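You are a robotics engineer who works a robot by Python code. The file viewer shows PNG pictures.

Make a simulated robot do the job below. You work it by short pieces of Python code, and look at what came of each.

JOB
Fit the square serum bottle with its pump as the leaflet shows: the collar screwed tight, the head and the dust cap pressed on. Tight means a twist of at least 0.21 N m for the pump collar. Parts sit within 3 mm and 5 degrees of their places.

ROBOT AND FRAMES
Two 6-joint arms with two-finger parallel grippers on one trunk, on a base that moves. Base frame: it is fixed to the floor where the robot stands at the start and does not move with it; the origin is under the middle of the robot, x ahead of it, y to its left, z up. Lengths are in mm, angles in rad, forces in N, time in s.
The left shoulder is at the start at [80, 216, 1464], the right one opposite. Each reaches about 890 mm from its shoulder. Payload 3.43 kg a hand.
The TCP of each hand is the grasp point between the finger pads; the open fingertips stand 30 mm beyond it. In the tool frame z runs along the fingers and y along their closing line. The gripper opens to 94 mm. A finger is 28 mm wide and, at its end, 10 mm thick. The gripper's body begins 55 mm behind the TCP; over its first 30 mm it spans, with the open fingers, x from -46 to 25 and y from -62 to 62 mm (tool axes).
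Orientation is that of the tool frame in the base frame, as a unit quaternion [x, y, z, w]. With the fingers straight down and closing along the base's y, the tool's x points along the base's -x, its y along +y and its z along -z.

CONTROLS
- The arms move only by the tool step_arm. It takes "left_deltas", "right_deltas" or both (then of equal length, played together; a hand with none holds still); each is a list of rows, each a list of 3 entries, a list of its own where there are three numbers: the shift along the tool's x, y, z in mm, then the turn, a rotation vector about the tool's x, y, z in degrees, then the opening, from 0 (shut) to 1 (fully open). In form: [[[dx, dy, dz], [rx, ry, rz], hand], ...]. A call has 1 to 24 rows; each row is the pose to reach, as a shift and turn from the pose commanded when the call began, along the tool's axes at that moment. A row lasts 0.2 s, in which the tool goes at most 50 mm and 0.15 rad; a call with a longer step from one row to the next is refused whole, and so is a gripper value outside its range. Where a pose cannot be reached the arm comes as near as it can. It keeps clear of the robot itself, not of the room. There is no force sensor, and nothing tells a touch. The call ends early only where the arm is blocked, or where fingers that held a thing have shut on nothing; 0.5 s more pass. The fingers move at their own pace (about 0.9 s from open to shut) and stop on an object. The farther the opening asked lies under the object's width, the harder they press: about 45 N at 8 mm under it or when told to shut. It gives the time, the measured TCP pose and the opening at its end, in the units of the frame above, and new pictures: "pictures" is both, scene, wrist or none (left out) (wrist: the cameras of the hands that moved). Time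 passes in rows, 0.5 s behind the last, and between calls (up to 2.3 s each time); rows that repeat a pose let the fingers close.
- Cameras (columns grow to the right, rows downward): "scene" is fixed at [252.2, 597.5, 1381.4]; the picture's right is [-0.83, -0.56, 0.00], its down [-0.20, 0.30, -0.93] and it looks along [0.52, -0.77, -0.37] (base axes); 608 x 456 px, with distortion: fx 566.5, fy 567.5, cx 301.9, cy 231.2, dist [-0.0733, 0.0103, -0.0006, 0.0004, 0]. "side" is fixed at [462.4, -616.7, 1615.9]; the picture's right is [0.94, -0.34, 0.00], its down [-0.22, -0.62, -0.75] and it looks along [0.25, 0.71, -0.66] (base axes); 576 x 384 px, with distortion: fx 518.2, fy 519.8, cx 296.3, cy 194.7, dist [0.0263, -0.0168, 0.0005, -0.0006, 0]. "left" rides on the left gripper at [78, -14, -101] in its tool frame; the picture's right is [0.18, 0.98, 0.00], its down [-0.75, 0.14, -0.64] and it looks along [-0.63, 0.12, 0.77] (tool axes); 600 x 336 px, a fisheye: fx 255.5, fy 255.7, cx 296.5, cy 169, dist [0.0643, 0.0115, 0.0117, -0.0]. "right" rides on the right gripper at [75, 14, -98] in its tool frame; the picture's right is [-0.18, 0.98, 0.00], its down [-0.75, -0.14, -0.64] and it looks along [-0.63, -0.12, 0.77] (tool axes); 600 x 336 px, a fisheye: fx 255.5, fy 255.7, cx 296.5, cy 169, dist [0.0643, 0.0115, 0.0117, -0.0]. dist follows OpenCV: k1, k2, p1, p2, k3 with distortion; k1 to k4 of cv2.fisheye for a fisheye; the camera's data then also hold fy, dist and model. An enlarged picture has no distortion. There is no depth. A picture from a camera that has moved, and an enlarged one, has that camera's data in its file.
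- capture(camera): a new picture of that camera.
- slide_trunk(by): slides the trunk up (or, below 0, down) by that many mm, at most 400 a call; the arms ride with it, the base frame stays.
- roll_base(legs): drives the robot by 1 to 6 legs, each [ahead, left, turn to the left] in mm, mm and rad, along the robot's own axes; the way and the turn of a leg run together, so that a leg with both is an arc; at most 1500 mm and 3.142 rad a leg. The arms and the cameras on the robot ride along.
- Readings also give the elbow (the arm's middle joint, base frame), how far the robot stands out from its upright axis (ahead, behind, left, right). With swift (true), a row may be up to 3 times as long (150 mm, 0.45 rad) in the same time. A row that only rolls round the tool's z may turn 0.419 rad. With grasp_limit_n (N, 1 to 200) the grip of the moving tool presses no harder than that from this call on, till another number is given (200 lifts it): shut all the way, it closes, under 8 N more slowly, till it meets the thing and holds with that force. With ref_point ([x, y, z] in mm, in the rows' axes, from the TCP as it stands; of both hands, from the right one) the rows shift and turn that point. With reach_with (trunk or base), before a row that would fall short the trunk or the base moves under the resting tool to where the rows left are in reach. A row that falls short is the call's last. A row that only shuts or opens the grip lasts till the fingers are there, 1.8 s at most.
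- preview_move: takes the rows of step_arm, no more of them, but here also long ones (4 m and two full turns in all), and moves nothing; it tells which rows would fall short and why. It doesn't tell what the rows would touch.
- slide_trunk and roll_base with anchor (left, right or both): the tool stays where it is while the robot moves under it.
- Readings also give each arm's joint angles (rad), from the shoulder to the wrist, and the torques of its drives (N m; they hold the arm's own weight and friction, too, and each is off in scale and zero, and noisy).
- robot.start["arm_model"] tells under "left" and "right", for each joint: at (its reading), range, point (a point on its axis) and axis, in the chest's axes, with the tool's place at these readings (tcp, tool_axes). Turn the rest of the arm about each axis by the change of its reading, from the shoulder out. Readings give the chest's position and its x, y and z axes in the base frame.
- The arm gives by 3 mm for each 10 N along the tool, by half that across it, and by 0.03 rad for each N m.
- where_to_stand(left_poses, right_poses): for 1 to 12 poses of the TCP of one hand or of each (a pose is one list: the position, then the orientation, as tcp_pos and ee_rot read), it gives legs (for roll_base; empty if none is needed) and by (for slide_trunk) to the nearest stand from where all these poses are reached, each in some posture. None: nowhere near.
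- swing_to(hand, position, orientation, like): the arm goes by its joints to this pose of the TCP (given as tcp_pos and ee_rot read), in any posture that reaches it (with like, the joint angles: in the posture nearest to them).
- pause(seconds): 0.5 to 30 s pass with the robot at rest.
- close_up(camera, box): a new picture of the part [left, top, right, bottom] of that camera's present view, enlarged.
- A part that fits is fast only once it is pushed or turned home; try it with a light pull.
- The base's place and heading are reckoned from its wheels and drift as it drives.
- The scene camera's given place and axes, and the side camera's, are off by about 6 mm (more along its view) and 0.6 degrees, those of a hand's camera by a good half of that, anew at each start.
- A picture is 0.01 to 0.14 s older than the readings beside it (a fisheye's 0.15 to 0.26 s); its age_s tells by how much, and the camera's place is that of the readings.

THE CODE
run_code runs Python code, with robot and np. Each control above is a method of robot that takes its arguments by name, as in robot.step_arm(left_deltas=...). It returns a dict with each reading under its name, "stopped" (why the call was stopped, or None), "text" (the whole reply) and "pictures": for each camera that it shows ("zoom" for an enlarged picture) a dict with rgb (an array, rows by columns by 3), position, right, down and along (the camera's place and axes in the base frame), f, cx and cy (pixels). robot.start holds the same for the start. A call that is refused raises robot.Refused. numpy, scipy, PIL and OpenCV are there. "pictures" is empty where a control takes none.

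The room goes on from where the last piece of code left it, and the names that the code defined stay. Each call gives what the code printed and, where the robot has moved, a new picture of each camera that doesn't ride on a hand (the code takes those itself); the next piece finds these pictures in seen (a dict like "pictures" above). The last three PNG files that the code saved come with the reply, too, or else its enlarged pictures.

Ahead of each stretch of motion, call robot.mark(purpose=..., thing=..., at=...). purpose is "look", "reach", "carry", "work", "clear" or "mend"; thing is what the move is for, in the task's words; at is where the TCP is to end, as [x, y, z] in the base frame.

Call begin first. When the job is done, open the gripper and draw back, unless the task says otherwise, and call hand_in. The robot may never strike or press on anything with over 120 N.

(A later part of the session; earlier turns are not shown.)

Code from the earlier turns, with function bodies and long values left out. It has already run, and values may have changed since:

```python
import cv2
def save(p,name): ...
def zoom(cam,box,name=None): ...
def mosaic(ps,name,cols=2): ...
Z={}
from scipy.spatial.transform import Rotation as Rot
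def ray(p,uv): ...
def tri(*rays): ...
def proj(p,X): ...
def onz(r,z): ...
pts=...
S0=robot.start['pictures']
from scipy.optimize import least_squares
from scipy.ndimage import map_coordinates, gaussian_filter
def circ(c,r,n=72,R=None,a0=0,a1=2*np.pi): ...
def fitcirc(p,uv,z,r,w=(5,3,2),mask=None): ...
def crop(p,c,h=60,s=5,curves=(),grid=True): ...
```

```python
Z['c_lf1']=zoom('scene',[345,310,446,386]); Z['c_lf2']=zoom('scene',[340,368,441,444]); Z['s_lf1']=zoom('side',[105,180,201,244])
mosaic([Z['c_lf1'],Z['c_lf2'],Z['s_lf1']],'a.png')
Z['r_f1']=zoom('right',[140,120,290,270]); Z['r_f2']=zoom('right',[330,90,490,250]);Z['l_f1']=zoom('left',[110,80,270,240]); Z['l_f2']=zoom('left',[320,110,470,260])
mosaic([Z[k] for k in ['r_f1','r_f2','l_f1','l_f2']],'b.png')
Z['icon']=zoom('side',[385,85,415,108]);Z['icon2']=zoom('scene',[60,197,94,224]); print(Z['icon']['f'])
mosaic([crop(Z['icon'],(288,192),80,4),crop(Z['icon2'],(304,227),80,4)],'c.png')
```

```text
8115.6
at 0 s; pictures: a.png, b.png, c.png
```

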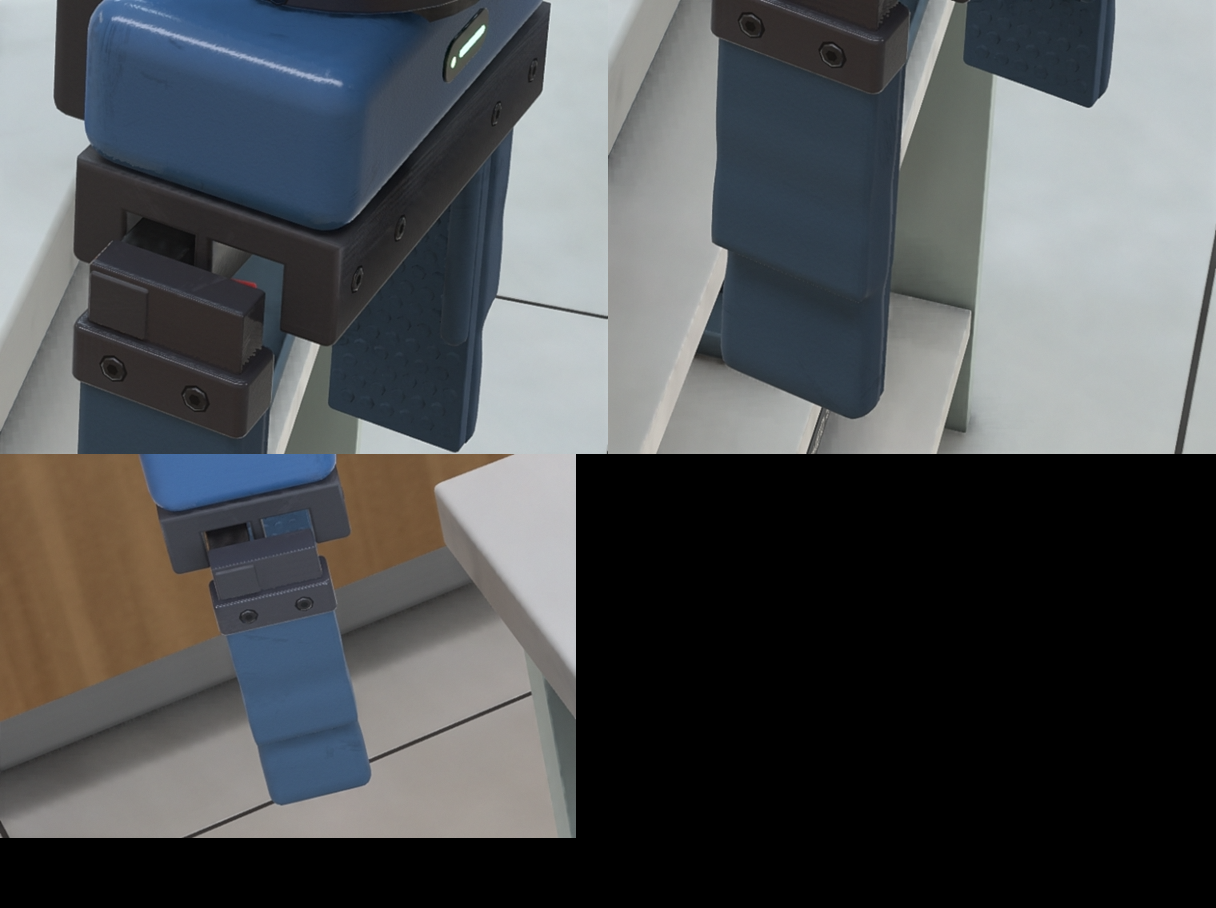

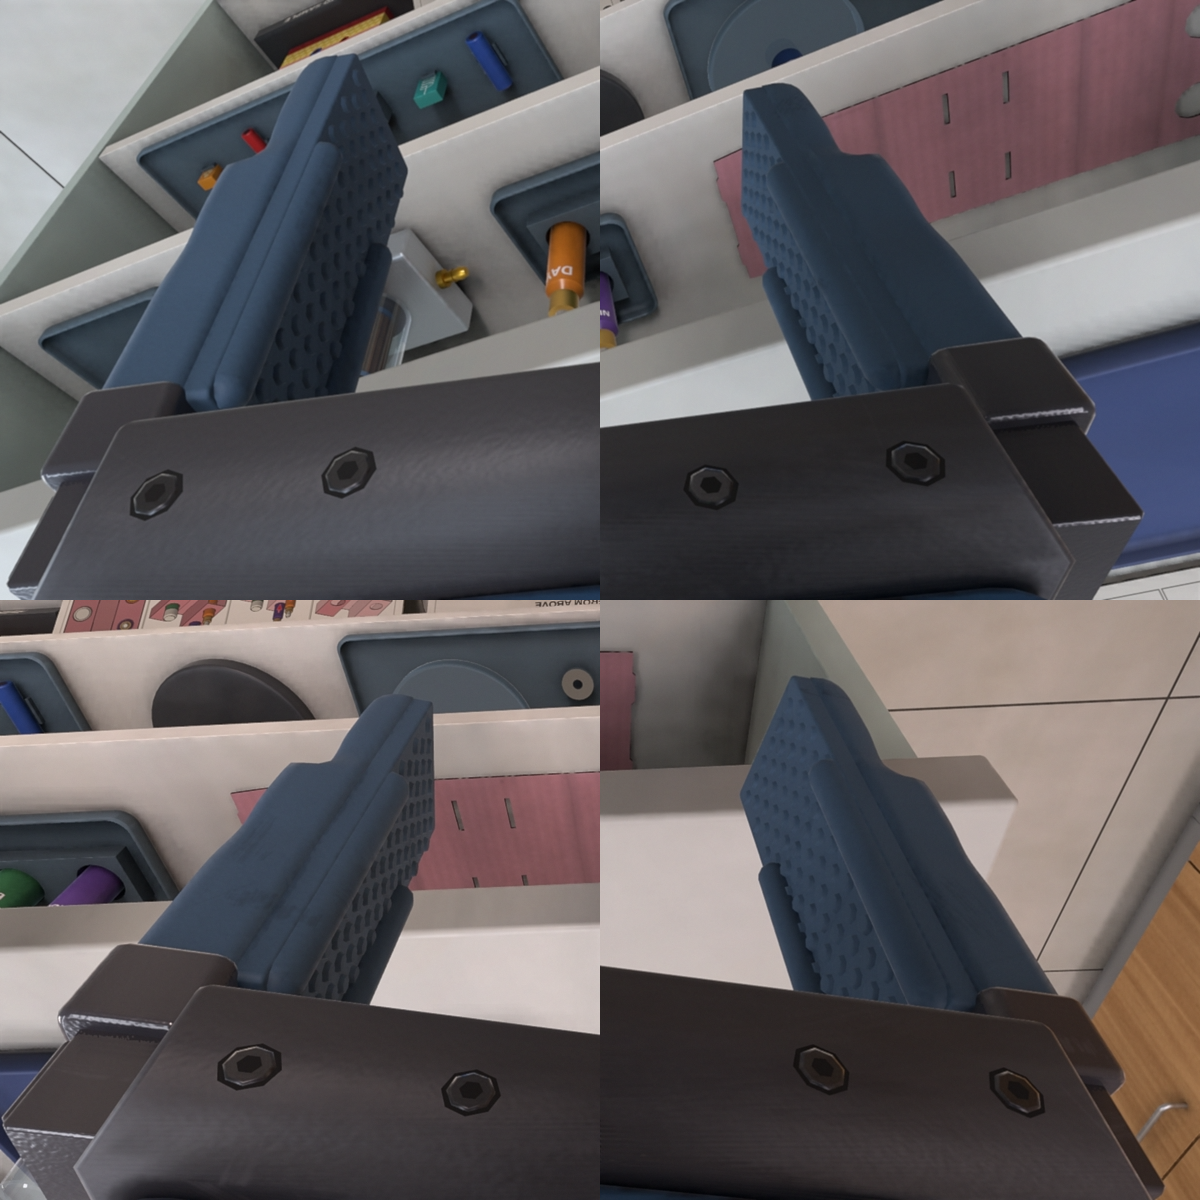

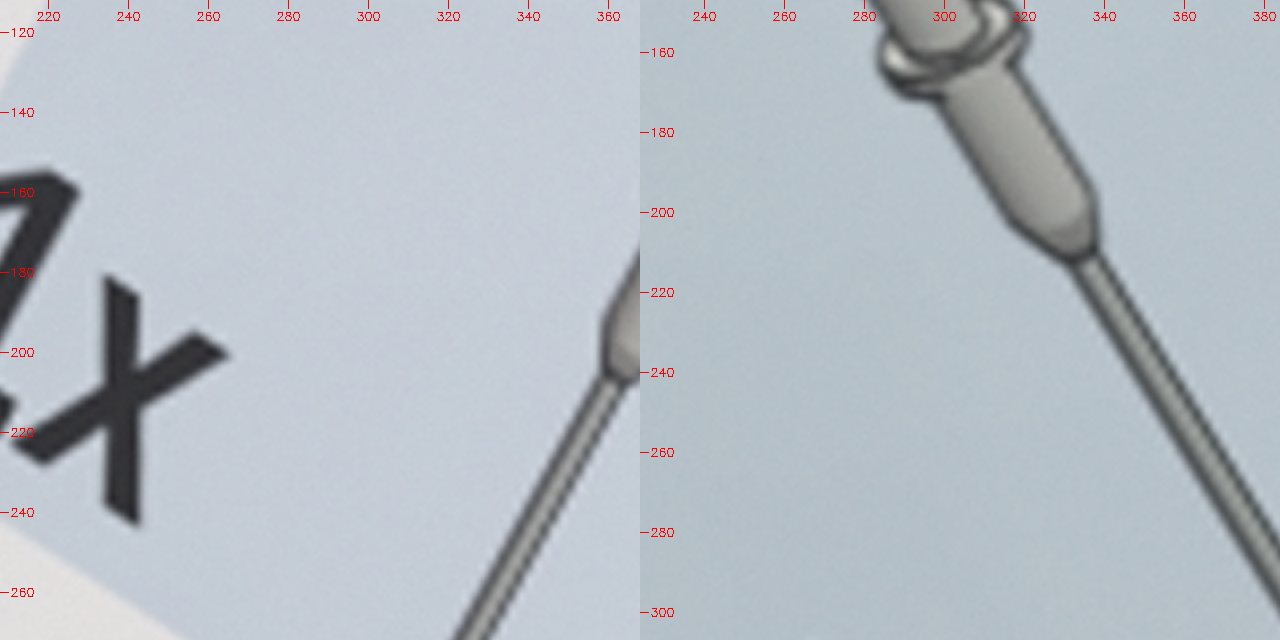

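```python
def pose(r,h): return np.array(r[h+'_tcp_pos'],float),Rot.from_quat(r[h+'_ee_rot']).as_matrix(),float(r[h+'_opening'])
ST={0:dict(left=pose(robot.start,'left'),right=pose(robot.start,'right'),moved=False)}
print(ST, robot.start['left_ee_rot'],robot.start['right_tcp_pos'])
OBS=[]  # (cam, state, picture, name, uv, sigma)
def ob(cam,st,key,sig=1.0,**kw):
    for n,uv in kw.items(): OBS.append((cam,st,Z[key],n,np.array(uv,float),sig))
ob('side',0,'s_bot',bA=(226,93),bB=(302,168),bC=(306,44),bD=(383,118),kA=(104,170),kB=(274,357),kD=(461,231))
ob('scene',0,'c_bot',bA=(334,140),bB=(377,92),bC=(209,123),kA=(393,372),kB=(487,242))
ob('left',0,'l_b2',bA=(228,389),bB=(108,389),bC=(331,438),kA=(408,162),kB=(133,169),neck=fitcirc(Z['l_b2'],(178,467),991,6.6)[0])
ob('side',0,'s_bot',.3,neck=(310.99,77.05));ob('scene',0,'c_bot',.3,neck=(292.92,58.73))
ob('side',0,'s_col',.3,col=(289.96,164.77));ob('scene',0,'c_col',.3,col=(303.12,193.07));ob('right',0,'r_c',.4,col=(302.6,308.76))
ob('side',0,'s_head',.7,cap=(374,147.5),head=(182.9,179.7));ob('scene',0,'c_head',.7,cap=(257.7,122.6),head=(363.2,270.1))
ob('side',0,'s_pump',1,stem=(276,48),stand=(256,210));ob('scene',0,'c_pump',1,stem=(294,44),stand=(302,261))
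ob('scene',0,'c_l',1,L1=(441,191),L2=(476,174),L3=(482,143));ob('side',0,'s_l',1,L1=(277,321),L2=(301,340),L3=(324,339));ob('right',0,'r_l',1,L3=(271,68))
ob('scene',0,'c_lf1',1,left_Fpo=(358,279),left_Fpi=(402,228),left_Fmi=(497,113),left_Fmo=(533,70),left_Spm=(113,368),left_Spp=(194,398))
ob('scene',0,'c_lf2',2,left_Pmm=(355,63),left_Pmp=(484,108))
ob('side',0,'s_lf1',1,left_Smp=(248,162),left_Smm=(304,150))
ob('right',0,'r_f1',1.5,right_Fmo=(156,494),right_Fmi=(348,471),right_Pmp=(356,55),right_Pmm=(407,170))
ob('right',0,'r_f2',1.5,right_Fpi=(111,485),right_Fpo=(315,462),right_Ppp=(144,91),right_Ppm=(142,209))
ob('left',0,'l_f1',1.5,left_Fmo=(249,466),left_Fmi=(470,491),left_Pmp=(432,102),left_Pmm=(434,230))
ob('left',0,'l_f2',1.5,left_Fpi=(221,469),left_Fpo=(417,491),left_Ppp=(192,77),left_Ppm=(141,197))
PAR={ # name:(initial, prior sigma)
 'scene':(np.zeros(6),[6]*3+[.01]*3),'side':(np.zeros(6),[6]*3+[.01]*3),'left':(np.zeros(6),[3]*3+[.006]*3),'right':(np.zeros(6),[3]*3+[.006]*3),
 'base':(np.zeros(3),[8,8,.01]),
 'F':(np.array([22,22,40,-62.]),[30]*4),'S':(np.array([7,20,-45.]),[30]*3),'P':(np.array([13,0,30.]),[2,1,.5]),
 'bot':(np.array([804,-224,974.5,.25,20.5,991,914,49.]),[30,30,30,1,5,30,30,5]),
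 'col':(np.array([674,61,910.]),[50]*3),'cap':(np.array([726,-120,922.]),[50]*3),'head':(np.array([677,-98,901.]),[50]*3),'stem':(np.array([779,-84,1002.]),[50]*3),'stand':(np.array([779,-84,935.]),[50]*3),
 'L1':(np.array([800,100,900.]),[200]*3),'L2':(np.array([800,100,900.]),[200]*3),'L3':(np.array([800,100,900.]),[200]*3)}
def Rz(a): return Rot.from_rotvec([0,0,a]).as_matrix()
def RV(v): return Rot.from_rotvec(v).as_matrix()
# frame of the fit = frame of the readings after the base move; readings before it get the 'base' offset
def hand_tf(V,st,h):
    t,R,o=ST[st][h]; e=V.get(f'e{st}{h}',np.zeros(6))
    A=RV(e[3:]); b=t+e[:3]-A@t
    if not ST[st]['moved']:
        B=Rz(V['base'][2]); A=B@A; b=B@b+np.r_[V['base'][:2],0]
    return A,b
def corr(p,cam,st=None,V_=None):
    V_=V if V_ is None else V_
    q=dict(p); c=V_[cam]
    if cam in('scene','side'):
        A=RV(c[3:]); q['position']=p['position']+c[:3]
    else:
        t,R,o=ST[st][cam]; H,b=hand_tf(V_,st,cam); A=H@RV(R@c[3:]); q['position']=H@(p['position']+R@c[:3])+b
    for k in('right','down','along'): q[k]=A@p[k]
    return q
sg={'p':1,'m':-1}
def point(V,n,st):
    if n.startswith(('left_','right_')):
        h,f=n.split('_'); t,R,o=ST[st][h]
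        if f[0]=='F': l=[V['F'][0],sg[f[1]]*V['F'][1 if f[2]=='i' else 2],V['F'][3]]
        elif f[0] in 'SP': a=V[f[0]]; l=[sg[f[2]]*a[0],sg[f[1]]*(o/2+a[1]),a[2]]
        else: l=V[f]
        H,b=hand_tf(V,st,h); return H@(t+R@np.array(l))+b
    B=V['bot']
    if n=='neck': return np.array([B[0],B[1],B[5]])
    if len(n)==2 and n[0] in 'bk':
        s={'A':(-1,1),'B':(-1,-1),'C':(1,1),'D':(1,-1)}[n[1]]; w,z=(B[4],B[2]) if n[0]=='b' else (B[7],B[6])
        return np.array([B[0],B[1],z])+Rz(B[3])@np.array([s[0]*w,s[1]*w,0])
    return V[n]
def BA(show=2.5):
    global V
    for cam,st,p,n,uv,s in OBS:
        for h in('left','right'):
            if cam==h or n.startswith(h): PAR.setdefault(f'e{st}{h}',(np.zeros(6),[.5]*3+[.0015]*3))
    ks=list(PAR); x0=np.concatenate([PAR[k][0] for k in ks]); sig=np.concatenate([PAR[k][1] for k in ks]); ix=np.cumsum([0]+[len(PAR[k][0]) for k in ks])
    un=lambda u:{k:(x0+u*sig)[ix[i]:ix[i+1]] for i,k in enumerate(ks)}
    def f(u):
        W=un(u); C={}; out=[]
        for cam,st,p,n,uv,s in OBS:
            if id(p) not in C: C[id(p)]=corr(p,cam,st,W)
            out.append((proj(C[id(p)],point(W,n,st))-uv)/s)
        return np.concatenate(out+[u])
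    o=least_squares(f,np.zeros(len(x0)),x_scale='jac'); o=least_squares(f,o.x,loss='soft_l1',f_scale=2,x_scale='jac',max_nfev=20); V=un(o.x)
    sd=np.sqrt(np.diag(np.linalg.inv(o.jac.T@o.jac)))*sig
    with np.printoptions(precision=4):
        for i,k in enumerate(ks): print(k,V[k],'+-',sd[ix[i]:ix[i+1]].round(2)[:3])
    for i,(cam,st,p,n,uv,s) in enumerate(OBS):
        e=o.fun[2*i:2*i+2]
        if np.linalg.norm(e)>show: print('  res',cam,st,n,e*s)
    print('cost',o.cost,len(OBS))
PAR['base']=(np.zeros(3),[.01,.01,1e-5])
BA(2)
```

```text
{0: {'left': (array([446.3, 113.9, 998.5]), array([[-1.,  0.,  0.],
       [ 0.,  1., -0.],
       [-0., -0., -1.]]), 94.2), 'right': (array([ 471.8, -262.9,  999.9]), array([[-1.,  0.,  0.],
       [ 0.,  1.,  0.],
       [ 0.,  0., -1.]]), 93.9), 'moved': False}} [0.0, 1.0, -0.001, 0.0] [471.8, -262.9, 999.9]
scene [-1.6518 -6.2933 -6.2563  0.0061 -0.0047 -0.0097] +- [1.72 2.24 2.22]
side [-2.5626 -2.7973  2.2581  0.0021  0.0005 -0.0003] +- [2.55 3.46 2.65]
left [-0.8676  0.0692 -3.1038  0.0055  0.003  -0.0019] +- [0.49 0.18 0.84]
right [ 8.964  -0.1492 -5.193  -0.0063 -0.0059  0.002 ] +- [0.52 0.24 0.85]
base [0. 0. 0.] +- [0.01 0.01 0.  ]
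F [ 24.6817  21.4665  39.0848 -63.4378] +- [0.37 0.15 0.25]
S [  7.4101  15.7291 -48.0263] +- [0.11 0.94 0.83]
P [13.6244  0.6844 30.1632] +- [0.13 0.26 0.5 ]
bot [ 797.1001 -225.9837  972.3182    0.2397   20.5479  988.6931  911.3628
   49.2188] +- [1.58 1.36 1.22]
col [668.5985  60.0878 909.4404] +- [0.92 0.76 0.98]
cap [ 719.665  -121.1058  919.9633] +- [1.23 1.04 1.1 ]
head [670.7327 -98.3895 898.7855] +- [1.07 0.95 1.06]
stem [ 772.7468  -85.484  1000.7466] +- [1.36 1.05 1.1 ]
stand [772.6985 -85.5911 933.7273] +- [1.36 1.04 1.14]
L1 [823.5357 128.8212 899.2767] +- [1.73 1.59 1.79]
L2 [827.204  103.4311 895.4759] +- [1.52 1.19 1.34]
L3 [835.5498  90.1303 904.4789] +- [1.61 1.14 1.34]
e0left [ 0.1967 -0.0209 -0.0376  0.0007  0.0001  0.0004] +- [0.49 0.49 0.47]
e0right [-0.1619  0.0797  0.0636  0.0003 -0.0004  0.0003] +- [0.49 0.49 0.47]
  res left 0 bA [ 3.4 -1.5]
  res scene 0 L1 [2.33 1.74]
  res side 0 L1 [ 2.18 -8.7 ]
  res side 0 L3 [-1.48  1.45]
  res right 0 L3 [-0.58  8.24]
cost 64.28140802517204 64
at 0 s; pictures: none, as the robot has not moved
```

```python
OBS[:]=[o for o in OBS if o[3][0]!='L']
for k in('L1','L2','L3'): PAR.pop(k)
BA(2)
def zat(cam,X,half,st=None,base=None):
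    # enlarged picture round a point; half in px of the plain picture
    p=corr(S0[cam] if base is None else base,cam,st); u,v=proj(p,X)
    H,W=p['rgb'].shape[:2]
    return zoom(cam,[int(max(0,u-half)),int(max(0,v-half)),int(min(W,u+half)),int(min(H,v+half))])
def elev(p,c,z0,z1,w=20,s=8):
    # picture mapped on the upright plane through c that faces the camera, with a mm scale
    d=np.array(c[:2])-p['position'][:2]; d/=np.linalg.norm(d); e=np.array([d[1],-d[0],0])
    U,Zz=np.meshgrid(np.arange(-w*s,w*s)/s,z1-np.arange((z1-z0)*s)/s)
    X=np.array([c[0],c[1],0])+U[...,None]*e+Zz[...,None]*np.array([0,0,1])
    P=proj(p,X.reshape(-1,3)).reshape(U.shape+(2,)).astype(np.float32)
    im=cv2.remap(p['rgb'],P[...,0],P[...,1],cv2.INTER_CUBIC)
    for z in range(int(z0)+1,int(z1)):
        y=int((z1-z)*s); cv2.line(im,(0,y),(10 if z%5==0 else 4,y),(255,0,0))
        if z%5==0: cv2.putText(im,str(z),(12,y+4),0,.35,(255,0,0)); cv2.line(im,(w*s-3,y),(w*s+3,y),(0,255,0))
        else: im[y,w*s]=(0,255,0)
    for u in range(-w+1,w): cv2.line(im,((u+w)*s,0),((u+w)*s,10 if u%5==0 else 4),(255,0,0))
    return im
cc=lambda k:corr(Z[k],'scene'); cs=lambda k:corr(Z[k],'side')
mosaic([elev(cc('c_pump'),V['stem'],875,1005),elev(cs('s_pump'),V['stem'],875,1005),elev(cc('c_bot'),V['bot'],875,1005)],'a.png',3)
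mosaic([elev(cc('c_col'),V['col'],870,930,s=10),elev(cc('c_head'),V['head'],870,930,s=10),elev(cc('c_head'),V['cap'],870,930,s=10),elev(cs('s_col'),V['col'],870,930,s=10),elev(cs('s_head'),V['head'],870,930,s=10),elev(cs('s_head'),V['cap'],870,930,s=10)],'b.png',3)
Z['fin']=zoom('side',[335,148,380,205]);Z['fin2']=zoom('scene',[110,282,170,360])
mosaic([Z['icon'],Z['icon2'],Z['fin'],Z['fin2']],'c.png')
```

```text
scene [-1.5408 -6.2192 -5.9561  0.0066 -0.0048 -0.0104] +- [1.74 2.26 2.23]
side [-3.4362 -2.937   2.4018  0.0021  0.0004 -0.0012] +- [2.56 3.51 2.66]
left [-0.9081  0.1013 -3.1833  0.0056  0.0035 -0.0016] +- [0.5  0.18 0.85]
right [ 8.8722 -0.1608 -5.2966 -0.0064 -0.0049  0.0021] +- [0.53 0.24 0.86]
base [0. 0. 0.] +- [0.01 0.01 0.  ]
F [ 24.6747  21.4549  39.0641 -63.5103] +- [0.39 0.15 0.25]
S [  7.41    15.8102 -48.1769] +- [0.11 0.97 0.84]
P [13.6236  0.6988 30.1686] +- [0.13 0.26 0.5 ]
bot [ 796.8344 -226.2858  972.243     0.2389   20.5528  988.6242  911.2764
   49.2285] +- [1.62 1.36 1.23]
col [668.5361  59.9362 909.4262] +- [0.93 0.76 1.  ]
cap [ 719.4675 -121.3176  919.9039] +- [1.26 1.04 1.12]
head [670.5426 -98.5526 898.7215] +- [1.09 0.95 1.08]
stem [ 772.5739  -85.7539 1000.7399] +- [1.38 1.05 1.12]
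stand [772.5464 -85.8489 933.69  ] +- [1.38 1.04 1.16]
e0left [ 0.0776 -0.0336 -0.0684  0.0008 -0.0001  0.0001] +- [0.48 0.49 0.47]
e0right [-0.0387  0.0934  0.0921  0.0003 -0.0001  0.0003] +- [0.48 0.49 0.47]
  res left 0 bA [ 3.4  -1.51]
cost 28.4043855658606 57
at 0 s; pictures: a.png, b.png, c.png
```

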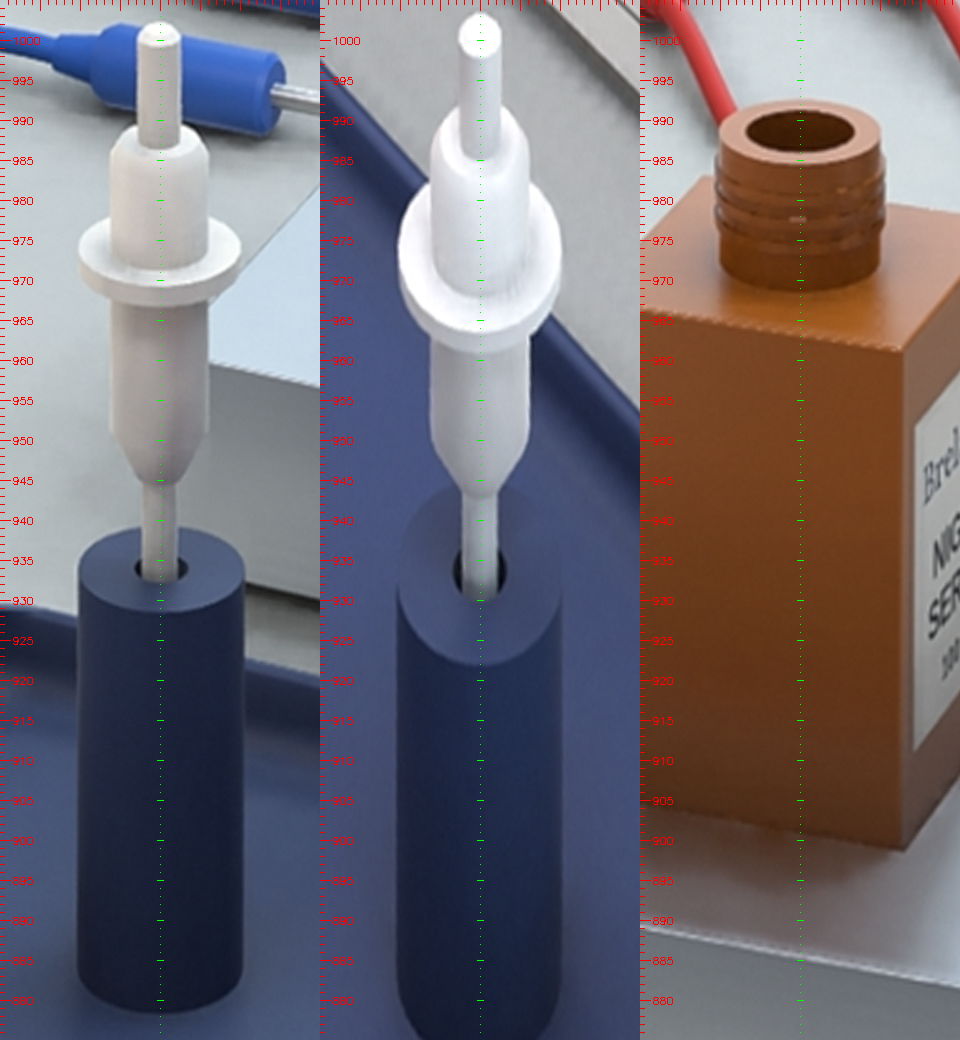

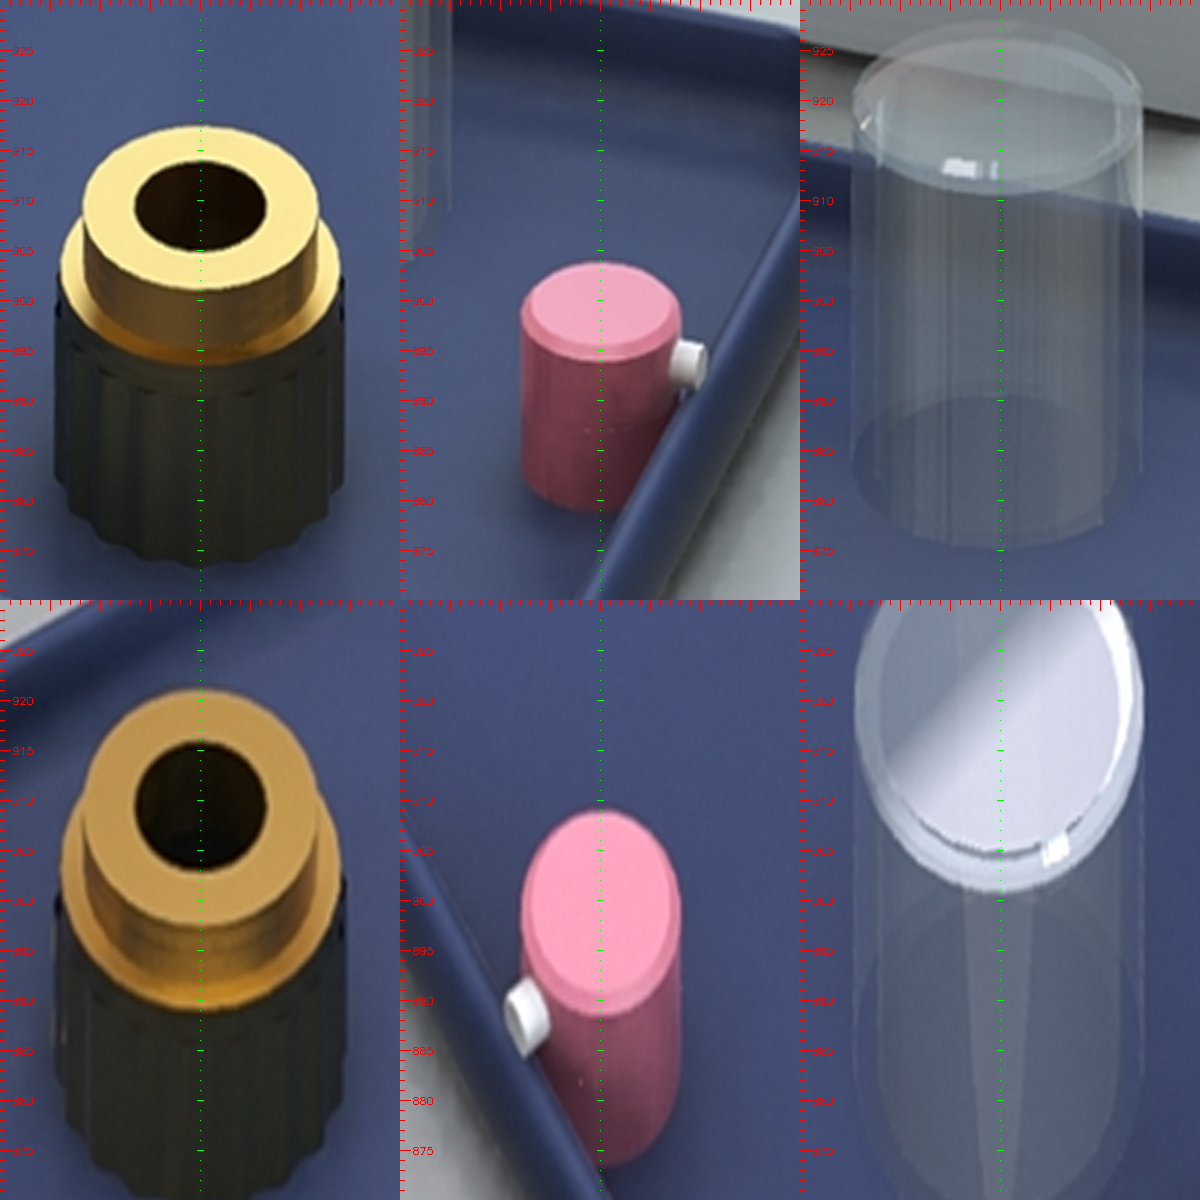

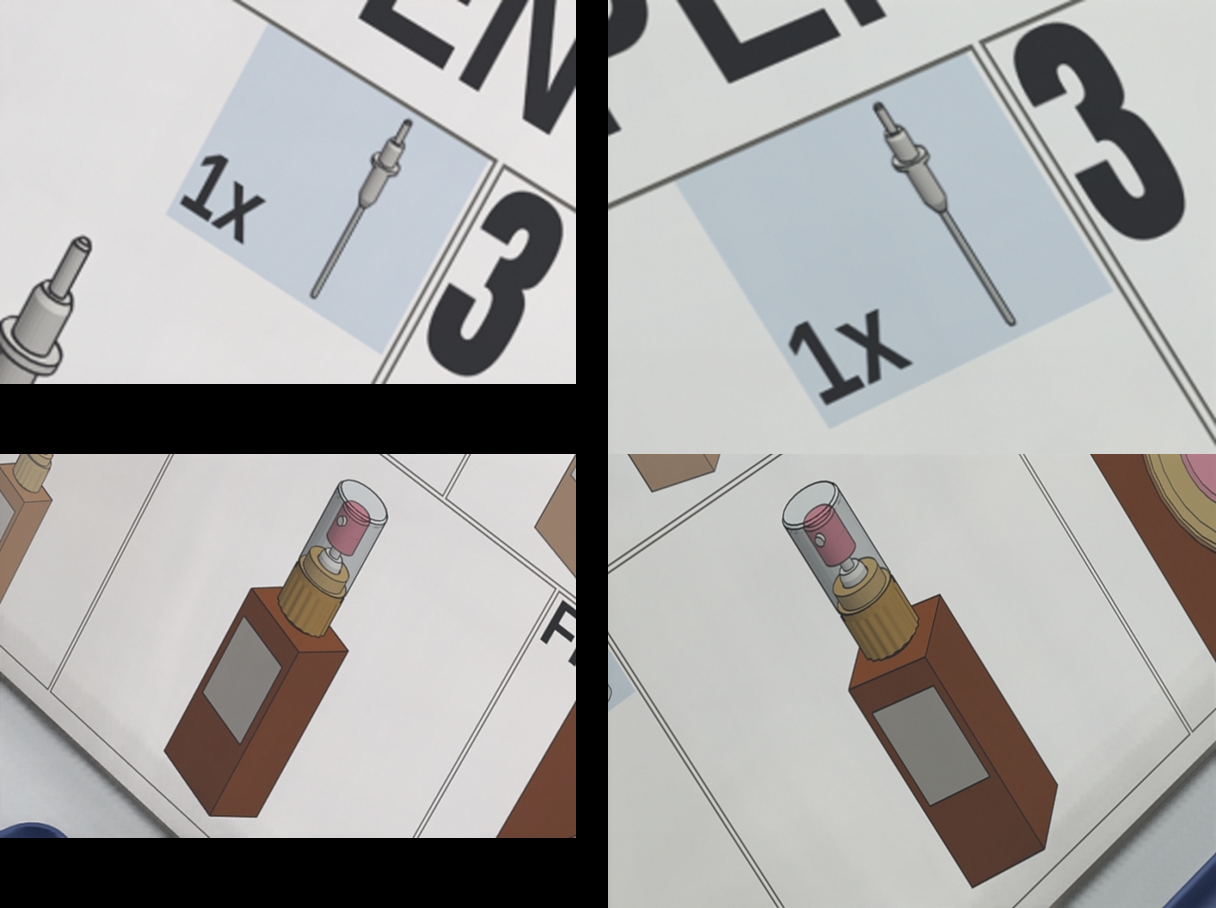

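```python
R0=np.diag([-1.,1,-1])
def Rd(yaw): return Rz(yaw)@R0
def q(R): return Rot.from_matrix(R).as_quat().tolist()
Y=0.239
poses=[[772.6,-85.8,1006]+q(Rd(Y)),[797,-226,1125]+q(Rd(Y)),[797,-226,1005]+q(Rd(Y)),[668.5,60,918]+q(Rd(Y)),[670.5,-98.5,918]+q(Rd(Y)),[719.5,-121,930]+q(Rd(Y)),[772.6,-85.8,1100]+q(Rd(Y))]
print(robot.where_to_stand(right_poses=poses)['text'])
AM=robot.start['arm_model']
def fk(h,qq):
    m=AM[h]; P=np.array(m['tcp'],float); R=np.array(m['tool_axes'],float).T
    for i in range(6,-1,-1):
        a=np.array(m['axis'][i],float)
        if not a.any(): continue
        A=RV(a/np.linalg.norm(a)*(qq[i]-m['at'][i])); c=np.array(m['point'][i]); P=c+A@(P-c); R=A@R
    return P,R
def ik(h,P,R,chest,q0=None):
    f=lambda x:np.r_[fk(h,x)[0]+chest-P,300*Rot.from_matrix(fk(h,x)[1]@R.T).as_rotvec()]
    o=least_squares(f,AM[h]['at'] if q0 is None else q0); return o.x,round(o.cost,2)
for ch in ([150,0,1504],[145,0,1494],[160,0,1504]):
    print(ch)
    for p in poses: print('  ',p[:3],*ik('right',np.array(p[:3]),Rot.from_quat(p[3:]).as_matrix(),np.array(ch)))
    print('  left',*ik('left',ST[0]['left'][0],R0,np.array(ch)))
```

```text
legs: None
by: None
[150, 0, 1504]
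   [772.6, -85.8, 1006] [-0.23  0.61  0.    1.02  0.   -1.63 -0.  ] 0.0
   [797, -226, 1125] [ 0.02  0.69 -0.    1.26  0.   -1.95 -0.26] 0.0
   [797, -226, 1005] [ 0.02  0.65 -0.    0.95  0.   -1.6  -0.26] 0.0
   [668.5, 60, 918] [-0.56  0.51  0.    0.91  0.   -1.42  0.32] 0.0
   [670.5, -98.5, 918] [-0.26  0.29  0.    1.26  0.   -1.55  0.02] 0.0
   [719.5, -121, 930] [-0.19  0.43  0.    1.09  0.   -1.51 -0.05] 0.0
   [772.6, -85.8, 1100] [-0.23  0.64  0.    1.27  0.   -1.91 -0.  ] 0.0
  left [-0.44 -0.31 -0.    2.17  0.   -1.86  0.44] 0.0
[145, 0, 1494]
   [772.6, -85.8, 1006] [-0.23  0.63 -0.    1.02  0.   -1.65 -0.01] 0.0
   [797, -226, 1125] [ 0.02  0.71 -0.    1.25  0.   -1.96 -0.26] 0.0
   [797, -226, 1005] [ 0.02  0.67  0.    0.95  0.   -1.62 -0.26] 0.0
   [668.5, 60, 918] [-0.56  1.18  0.   -0.5   0.   -0.69  0.32] 0.0
   [670.5, -98.5, 918] [-0.26  0.3   0.    1.27  0.   -1.57  0.02] 0.0
   [719.5, -121, 930] [-0.19  0.44  0.    1.1   0.   -1.54 -0.05] 0.0
   [772.6, -85.8, 1100] [-0.23  0.66 -0.    1.26  0.   -1.92 -0.01] 0.0
  left [-0.43 -0.29  0.    2.19  0.   -1.9   0.43] 0.0
[160, 0, 1504]
   [772.6, -85.8, 1006] [-0.24  0.58  0.    1.08  0.   -1.66  0.  ] 0.0
   [797, -226, 1125] [ 0.02  0.66 -0.    1.32  0.   -1.97 -0.26] 0.0
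   [797, -226, 1005] [ 0.02  0.61 -0.    1.02  0.   -1.63 -0.26] 0.0
   [668.5, 60, 918] [-0.57  0.48 -0.    0.97  0.   -1.45  0.33] 0.0
   [670.5, -98.5, 918] [-0.27  0.26  0.    1.3   0.   -1.56  0.03] 0.0
   [719.5, -121, 930] [-0.19  0.39  0.    1.14  0.   -1.53 -0.04] 0.0
   [772.6, -85.8, 1100] [-0.24  0.61  0.    1.32  0.   -1.93  0.  ] 0.0
  left [-0.46 -0.34  0.    2.19  0.   -1.86  0.46] 0.0
at 0 s; pictures: scene, side
```

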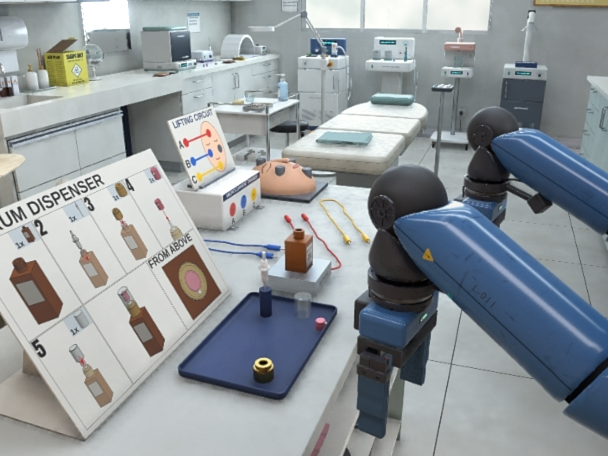

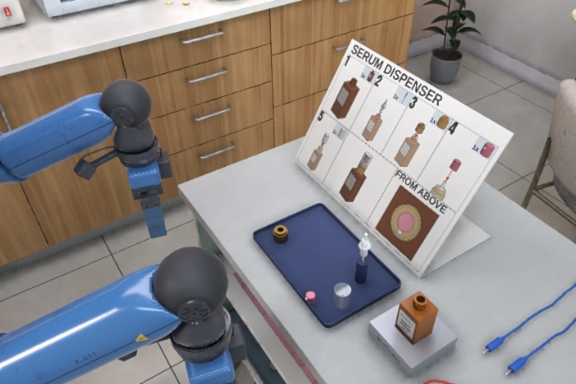

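```python
for idx in ([0],[1],[2],[3],[0,2,3,4,5],[0,1,2,6]):
    print(idx,robot.where_to_stand(right_poses=[poses[i] for i in idx])['text'].replace('\n',' '))
# the highest pose as it would lie relative to the robot after 145 mm ahead and 40 mm up
def delta(P0,Ra,P,R): return [(Ra.T@(np.array(P)-P0)).tolist(),np.degrees(Rot.from_matrix(Ra.T@R).as_rotvec()).tolist()]
P0,Ra,_=ST[0]['right']
print(robot.preview_move(right_deltas=[delta(P0,Ra,np.array(p[:3])-[145,0,40],Rd(Y))+[1] for p in poses])['text'])
```

```text
[0] legs: [[225.0, 0.0, 0.0]] by: 0.0
[1] legs: [[150.0, -150.0, 0.0]] by: 0.0
[2] legs: [[225.0, 0.0, 0.0]] by: 0.0
[3] legs: [[150.0, 75.0, 0.0]] by: -100.0
[0, 2, 3, 4, 5] legs: [[225.0, 75.0, 0.0]] by: 0.0
[0, 1, 2, 6] legs: None by: None
right hand would fall short: row 4 (row 4: the arm would meet the other arm; short by 11.0 mm and 0.0 rad; another posture of the arm reaches the last pose; with reach_with the robot looks for a place from which the rows are in reach)
at 0 s; pictures: scene, side
```

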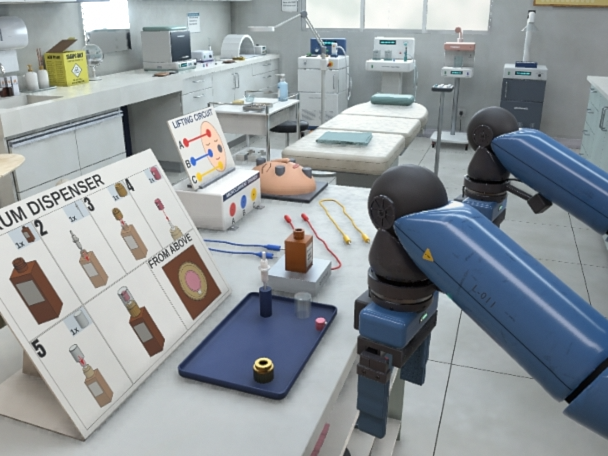

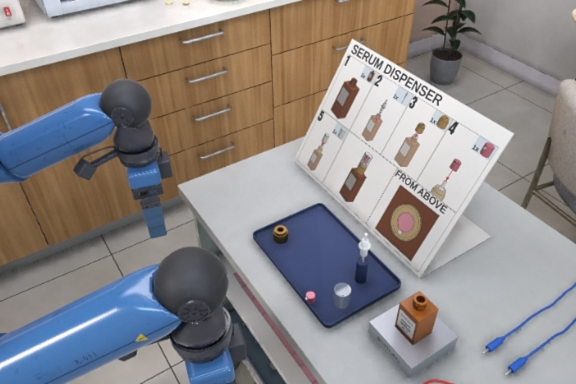

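```python
robot.mark(purpose='reach',thing='pump',at=[622,-263,1040])
r=robot.slide_trunk(by=40,anchor='left'); print(r['stopped'],r['chest position'],r['right_tcp_pos'],r['left_tcp_pos'])
r=robot.roll_base(legs=[[150,0,0]],anchor='left'); print(r['text'])
last=r
```

```text
None [0.3, -0.0, 1504.4] [472.4, -263.6, 1039.4] [446.0, 113.9, 998.0]
t: 4.8
left_tcp_pos: [450.4, 114.9, 999.5]
left_ee_rot: [0.0, 1.0, -0.001, 0.0]
left_opening: 94.2
left_joint angles: [-0.44, -0.309, 0.0, 2.18, 0.0, -1.869, 0.438]
left_joint torques: [-0.53, 2.56, 0.61, 3.84, 0.02, -0.05, -0.01]
left_elbow: [165.7, 250.1, 1145.0]
right_tcp_pos: [624.1, -263.4, 1039.1]
right_ee_rot: [0.0, 1.0, 0.0, 0.0]
right_opening: 93.9
right_joint angles: [0.122, 0.147, 0.0, 1.841, 0.0, -1.988, -0.122]
right_joint torques: [0.68, 11.9, -0.31, 8.25, 0.1, 0.02, -0.07]
right_elbow: [318.0, -226.7, 1148.7]
trunk travel left (down, up): [-835.0, 5.0]
robot x, y, heading: [152.0, -0.6, -0.002]
stands out: [519.0, 353.0, 316.0, 326.0]
chest position: [153.3, 0.8, 1503.4]
chest axes: [[1.0, 0.0007, -0.0009], [-0.0007, 1.0, 0.0], [0.0009, 0.0, 1.0]]
at 5 s; pictures: scene, side
```

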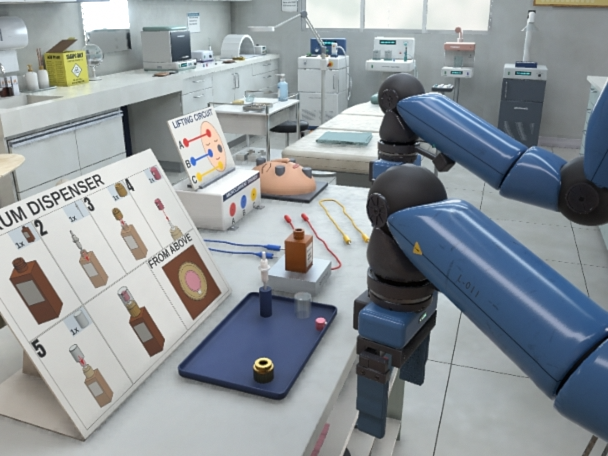

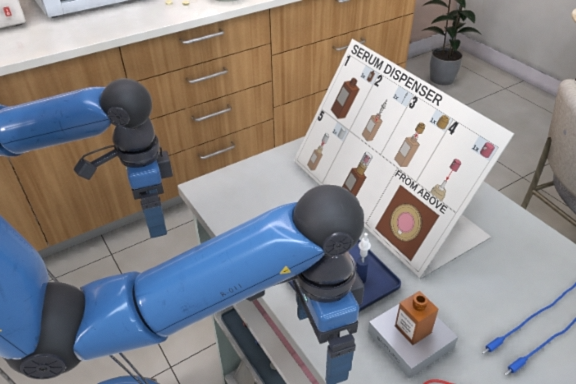

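```python
def newstate(r):
    k=max(ST)+1; ST[k]=dict(left=pose(r,'left'),right=pose(r,'right'),moved=True); return k
st=newstate(last)
HB={}
HB[st]=robot.capture(camera='right')['pictures']['right']
Z['1c_lf1']=zoom('scene',[345,310,446,386]); Z['1s_lf1']=zoom('side',[105,180,201,244]); Z['1s_rf']=zoom('side',[292,320,388,384])
Z['1l_b2']=zoom('left',[45,218,115,295])
mosaic([Z['1c_lf1'],Z['1s_lf1'],Z['1s_rf'],HB[st]],'a.png')
Z['1r_a']=zat('right',V['head'],45,st,HB[st]);Z['1r_b']=zat('right',V['stem']-[0,0,40],45,st,HB[st])
mosaic([Z['1l_b2'],Z['1r_a'],Z['1r_b']],'b.png')
```

```text
at 5 s; pictures: a.png, b.png
```

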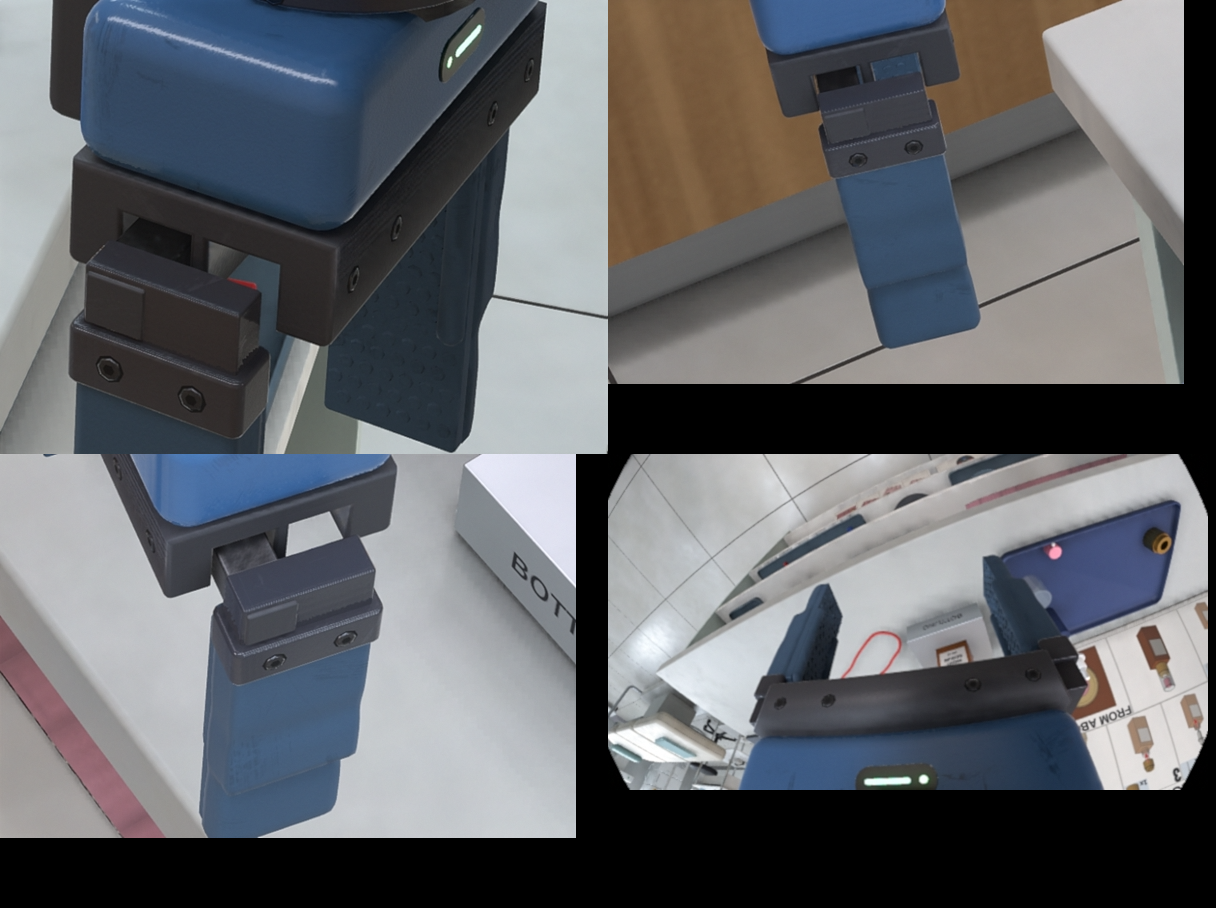

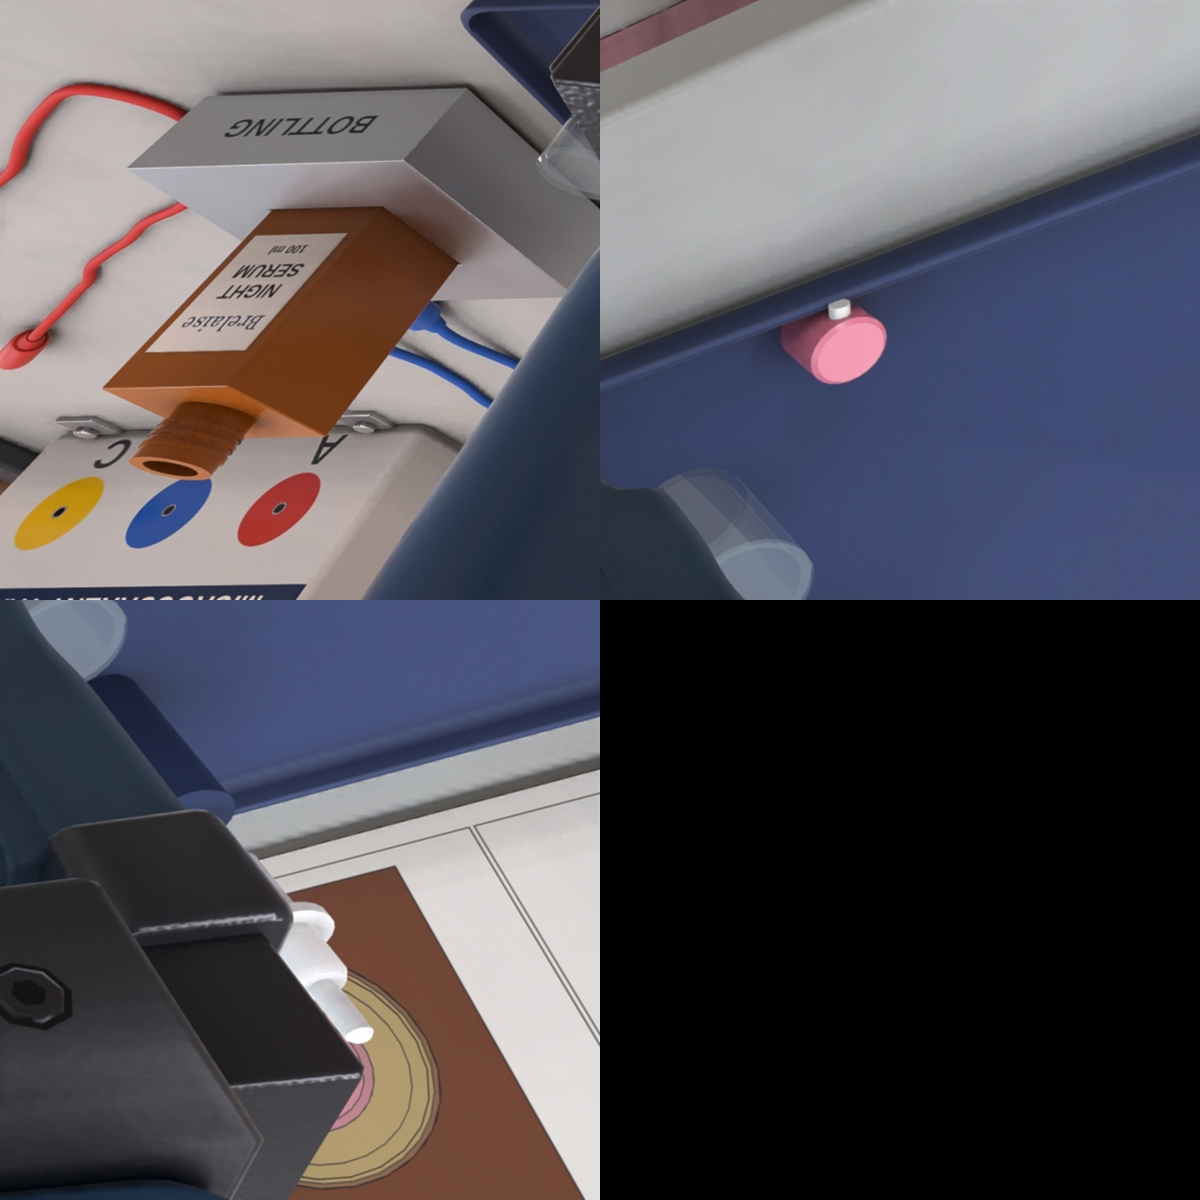

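```python
Z['1r_c']=zat('right',V['col'],35,1,HB[1]); Z['1r_k']=zoom('right',[285,135,395,225])
pc=corr(Z['1r_c'],'right',1); u=proj(pc,V['col']+[3,1,0]); fc=fitcirc(pc,u,V['col'][2],6.6,w=(9,5,3,2)); print(u,fc)
ob('right',1,'1r_c',.5,col=fc[0])
fh=fitcirc(corr(Z['1r_a'],'right',1),(249,349),V['head'][2],8);print(fh)
ob('right',1,'1r_a',1,head=fh[0]); ob('right',1,'1r_b',1.5,stem=(360,434))
ob('scene',1,'1c_lf1',1,left_Fpo=(354,279),left_Fpi=(398,228),left_Fmi=(493,113),left_Fmo=(529,70),left_Spm=(109,368),left_Spp=(190,398))
ob('side',1,'1s_lf1',1,left_Smp=(249,160),left_Smm=(305,147))
ob('side',1,'1s_rf',1,right_Smp=(274,208),right_Smm=(345,184))
ob('left',1,'1l_b2',bB=(103,387),bC=(326,436),kA=(404,160),kB=(128,167),neck=fitcirc(Z['1l_b2'],(172,465),991,6.6)[0])
PAR['base']=(np.zeros(3),[5,5,.005])
BA(2)
mosaic([Z['1r_c'],Z['1r_k']],'a.png')
```

```text
[255.56 340.2 ] (array([256.61, 340.49]), np.float64(6.95), 0.74, 45)
(array([247.9 , 350.48]), np.float64(7.94), 0.1, 72)
scene [ 3.7786 -2.4574 -4.8341  0.0048 -0.0027 -0.014 ] +- [1.41 1.94 1.86]
side [-1.8044 -7.204   4.3363  0.0034  0.0004 -0.0034] +- [1.61 1.64 2.02]
left [-1.0283  0.1373 -3.1513  0.0056  0.0042  0.0008] +- [0.46 0.16 0.79]
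right [ 8.8134  0.2912 -5.1362 -0.004  -0.0056  0.0043] +- [0.5  0.22 0.79]
base [ 3.0612  0.5991 -0.0006] +- [0.68 1.14 0.  ]
F [ 23.9961  21.6633  39.4524 -63.0139] +- [0.37 0.12 0.2 ]
S [  7.4298  18.0332 -49.0219] +- [0.07 0.91 0.74]
P [13.6122  0.6493 30.184 ] +- [0.13 0.24 0.5 ]
bot [ 800.7851 -228.7537  971.8156    0.2355   20.6705  988.2611  910.7168
   49.5604] +- [0.92 0.78 1.13]
col [672.509   59.4224 908.8345] +- [0.73 0.67 0.95]
cap [ 723.2857 -123.0671  919.2981] +- [0.79 0.7  1.04]
head [ 674.5218 -100.5756  897.8921] +- [0.71 0.63 1.  ]
stem [776.9035 -87.5811 999.8685] +- [0.86 0.67 1.05]
stand [776.694  -87.498  933.0573] +- [0.9  0.75 1.09]
e0left [ 0.0504 -0.0945  0.4606  0.001  -0.0002 -0.0002] +- [0.47 0.48 0.37]
e0right [-0.021   0.1005  0.1283  0.0005 -0.0002  0.0002] +- [0.47 0.48 0.46]
e1right [ 0.4087  0.2341 -0.2689 -0.0017 -0.0004 -0.0001] +- [0.48 0.49 0.46]
e1left [-0.4604 -0.1742 -0.2912  0.0005 -0.0003 -0.001 ] +- [0.49 0.48 0.37]
  res left 0 bA [ 3.67 -1.66]
  res side 0 head [1.44 1.58]
  res right 1 head [ 2.5  -2.61]
  res right 1 stem [1.97 4.04]
cost 55.155335546272994 75
at 5 s; pictures: a.png
```

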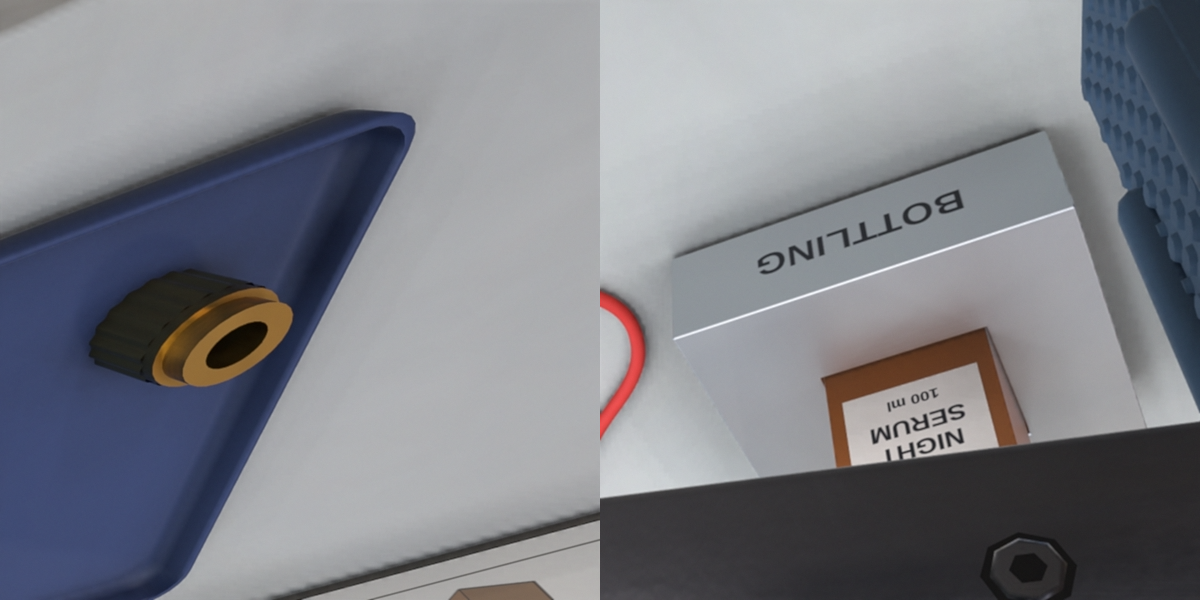

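```python
OBS[:]=[o for o in OBS if o[2] is not Z['1r_c']]
fc=fitcirc(pc,(237,345),V['col'][2],6.6); print(fc)
ob('right',1,'1r_c',.5,col=fc[0]); ob('right',1,'1r_k',1,kA=(473,207),kB=(74,339))
BA(2)
```

```text
(array([236.01, 345.21]), np.float64(6.54), 0.1, 72)
scene [ 2.1904 -4.7865 -2.8956  0.0085 -0.0032 -0.0112] +- [1.29 1.79 1.72]
side [-2.2246 -3.3541  4.0454  0.0014 -0.0003 -0.004 ] +- [1.47 1.48 1.9 ]
left [-0.8716  0.035  -3.9947  0.0054  0.0057 -0.0018] +- [0.44 0.15 0.75]
right [ 8.8177 -0.1201 -6.2505 -0.0075 -0.001   0.0032] +- [0.47 0.2  0.75]
base [ 3.6084  0.1141 -0.0003] +- [0.64 1.13 0.  ]
F [ 24.6803  21.4963  39.1459 -64.119 ] +- [0.34 0.11 0.18]
S [  7.4401  16.1482 -48.8687] +- [0.07 0.78 0.71]
P [13.672   0.9423 30.2238] +- [0.13 0.23 0.51]
bot [ 800.7529 -226.7721  971.6883    0.2371   20.6215  988.1151  910.7797
   49.3933] +- [0.81 0.63 1.06]
col [672.6092  60.0036 909.0615] +- [0.65 0.6  0.9 ]
cap [ 723.3015 -121.549   919.4111] +- [0.7  0.59 0.99]
head [674.2512 -98.6685 898.2657] +- [0.61 0.53 0.94]
stem [ 776.6335  -86.0302 1000.3802] +- [0.76 0.58 0.99]
stand [776.6347 -86.0825 933.195 ] +- [0.8  0.64 1.04]
e0left [-0.0552  0.0718 -0.0264  0.0011 -0.      0.0001] +- [0.47 0.48 0.37]
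e0right [ 0.0895 -0.0706  0.0167 -0.     -0.0001 -0.0004] +- [0.47 0.48 0.45]
e1right [0.0286 0.3209 0.7739 0.0012 0.0009 0.0003] +- [0.43 0.5  0.49]
e1left [-0.0603 -0.2603 -0.7615  0.001  -0.0004 -0.0005] +- [0.43 0.49 0.38]
  res left 0 bA [ 3.9  -1.79]
cost 37.842897789429884 77
at 5 s; pictures: none, as the robot has not moved
```

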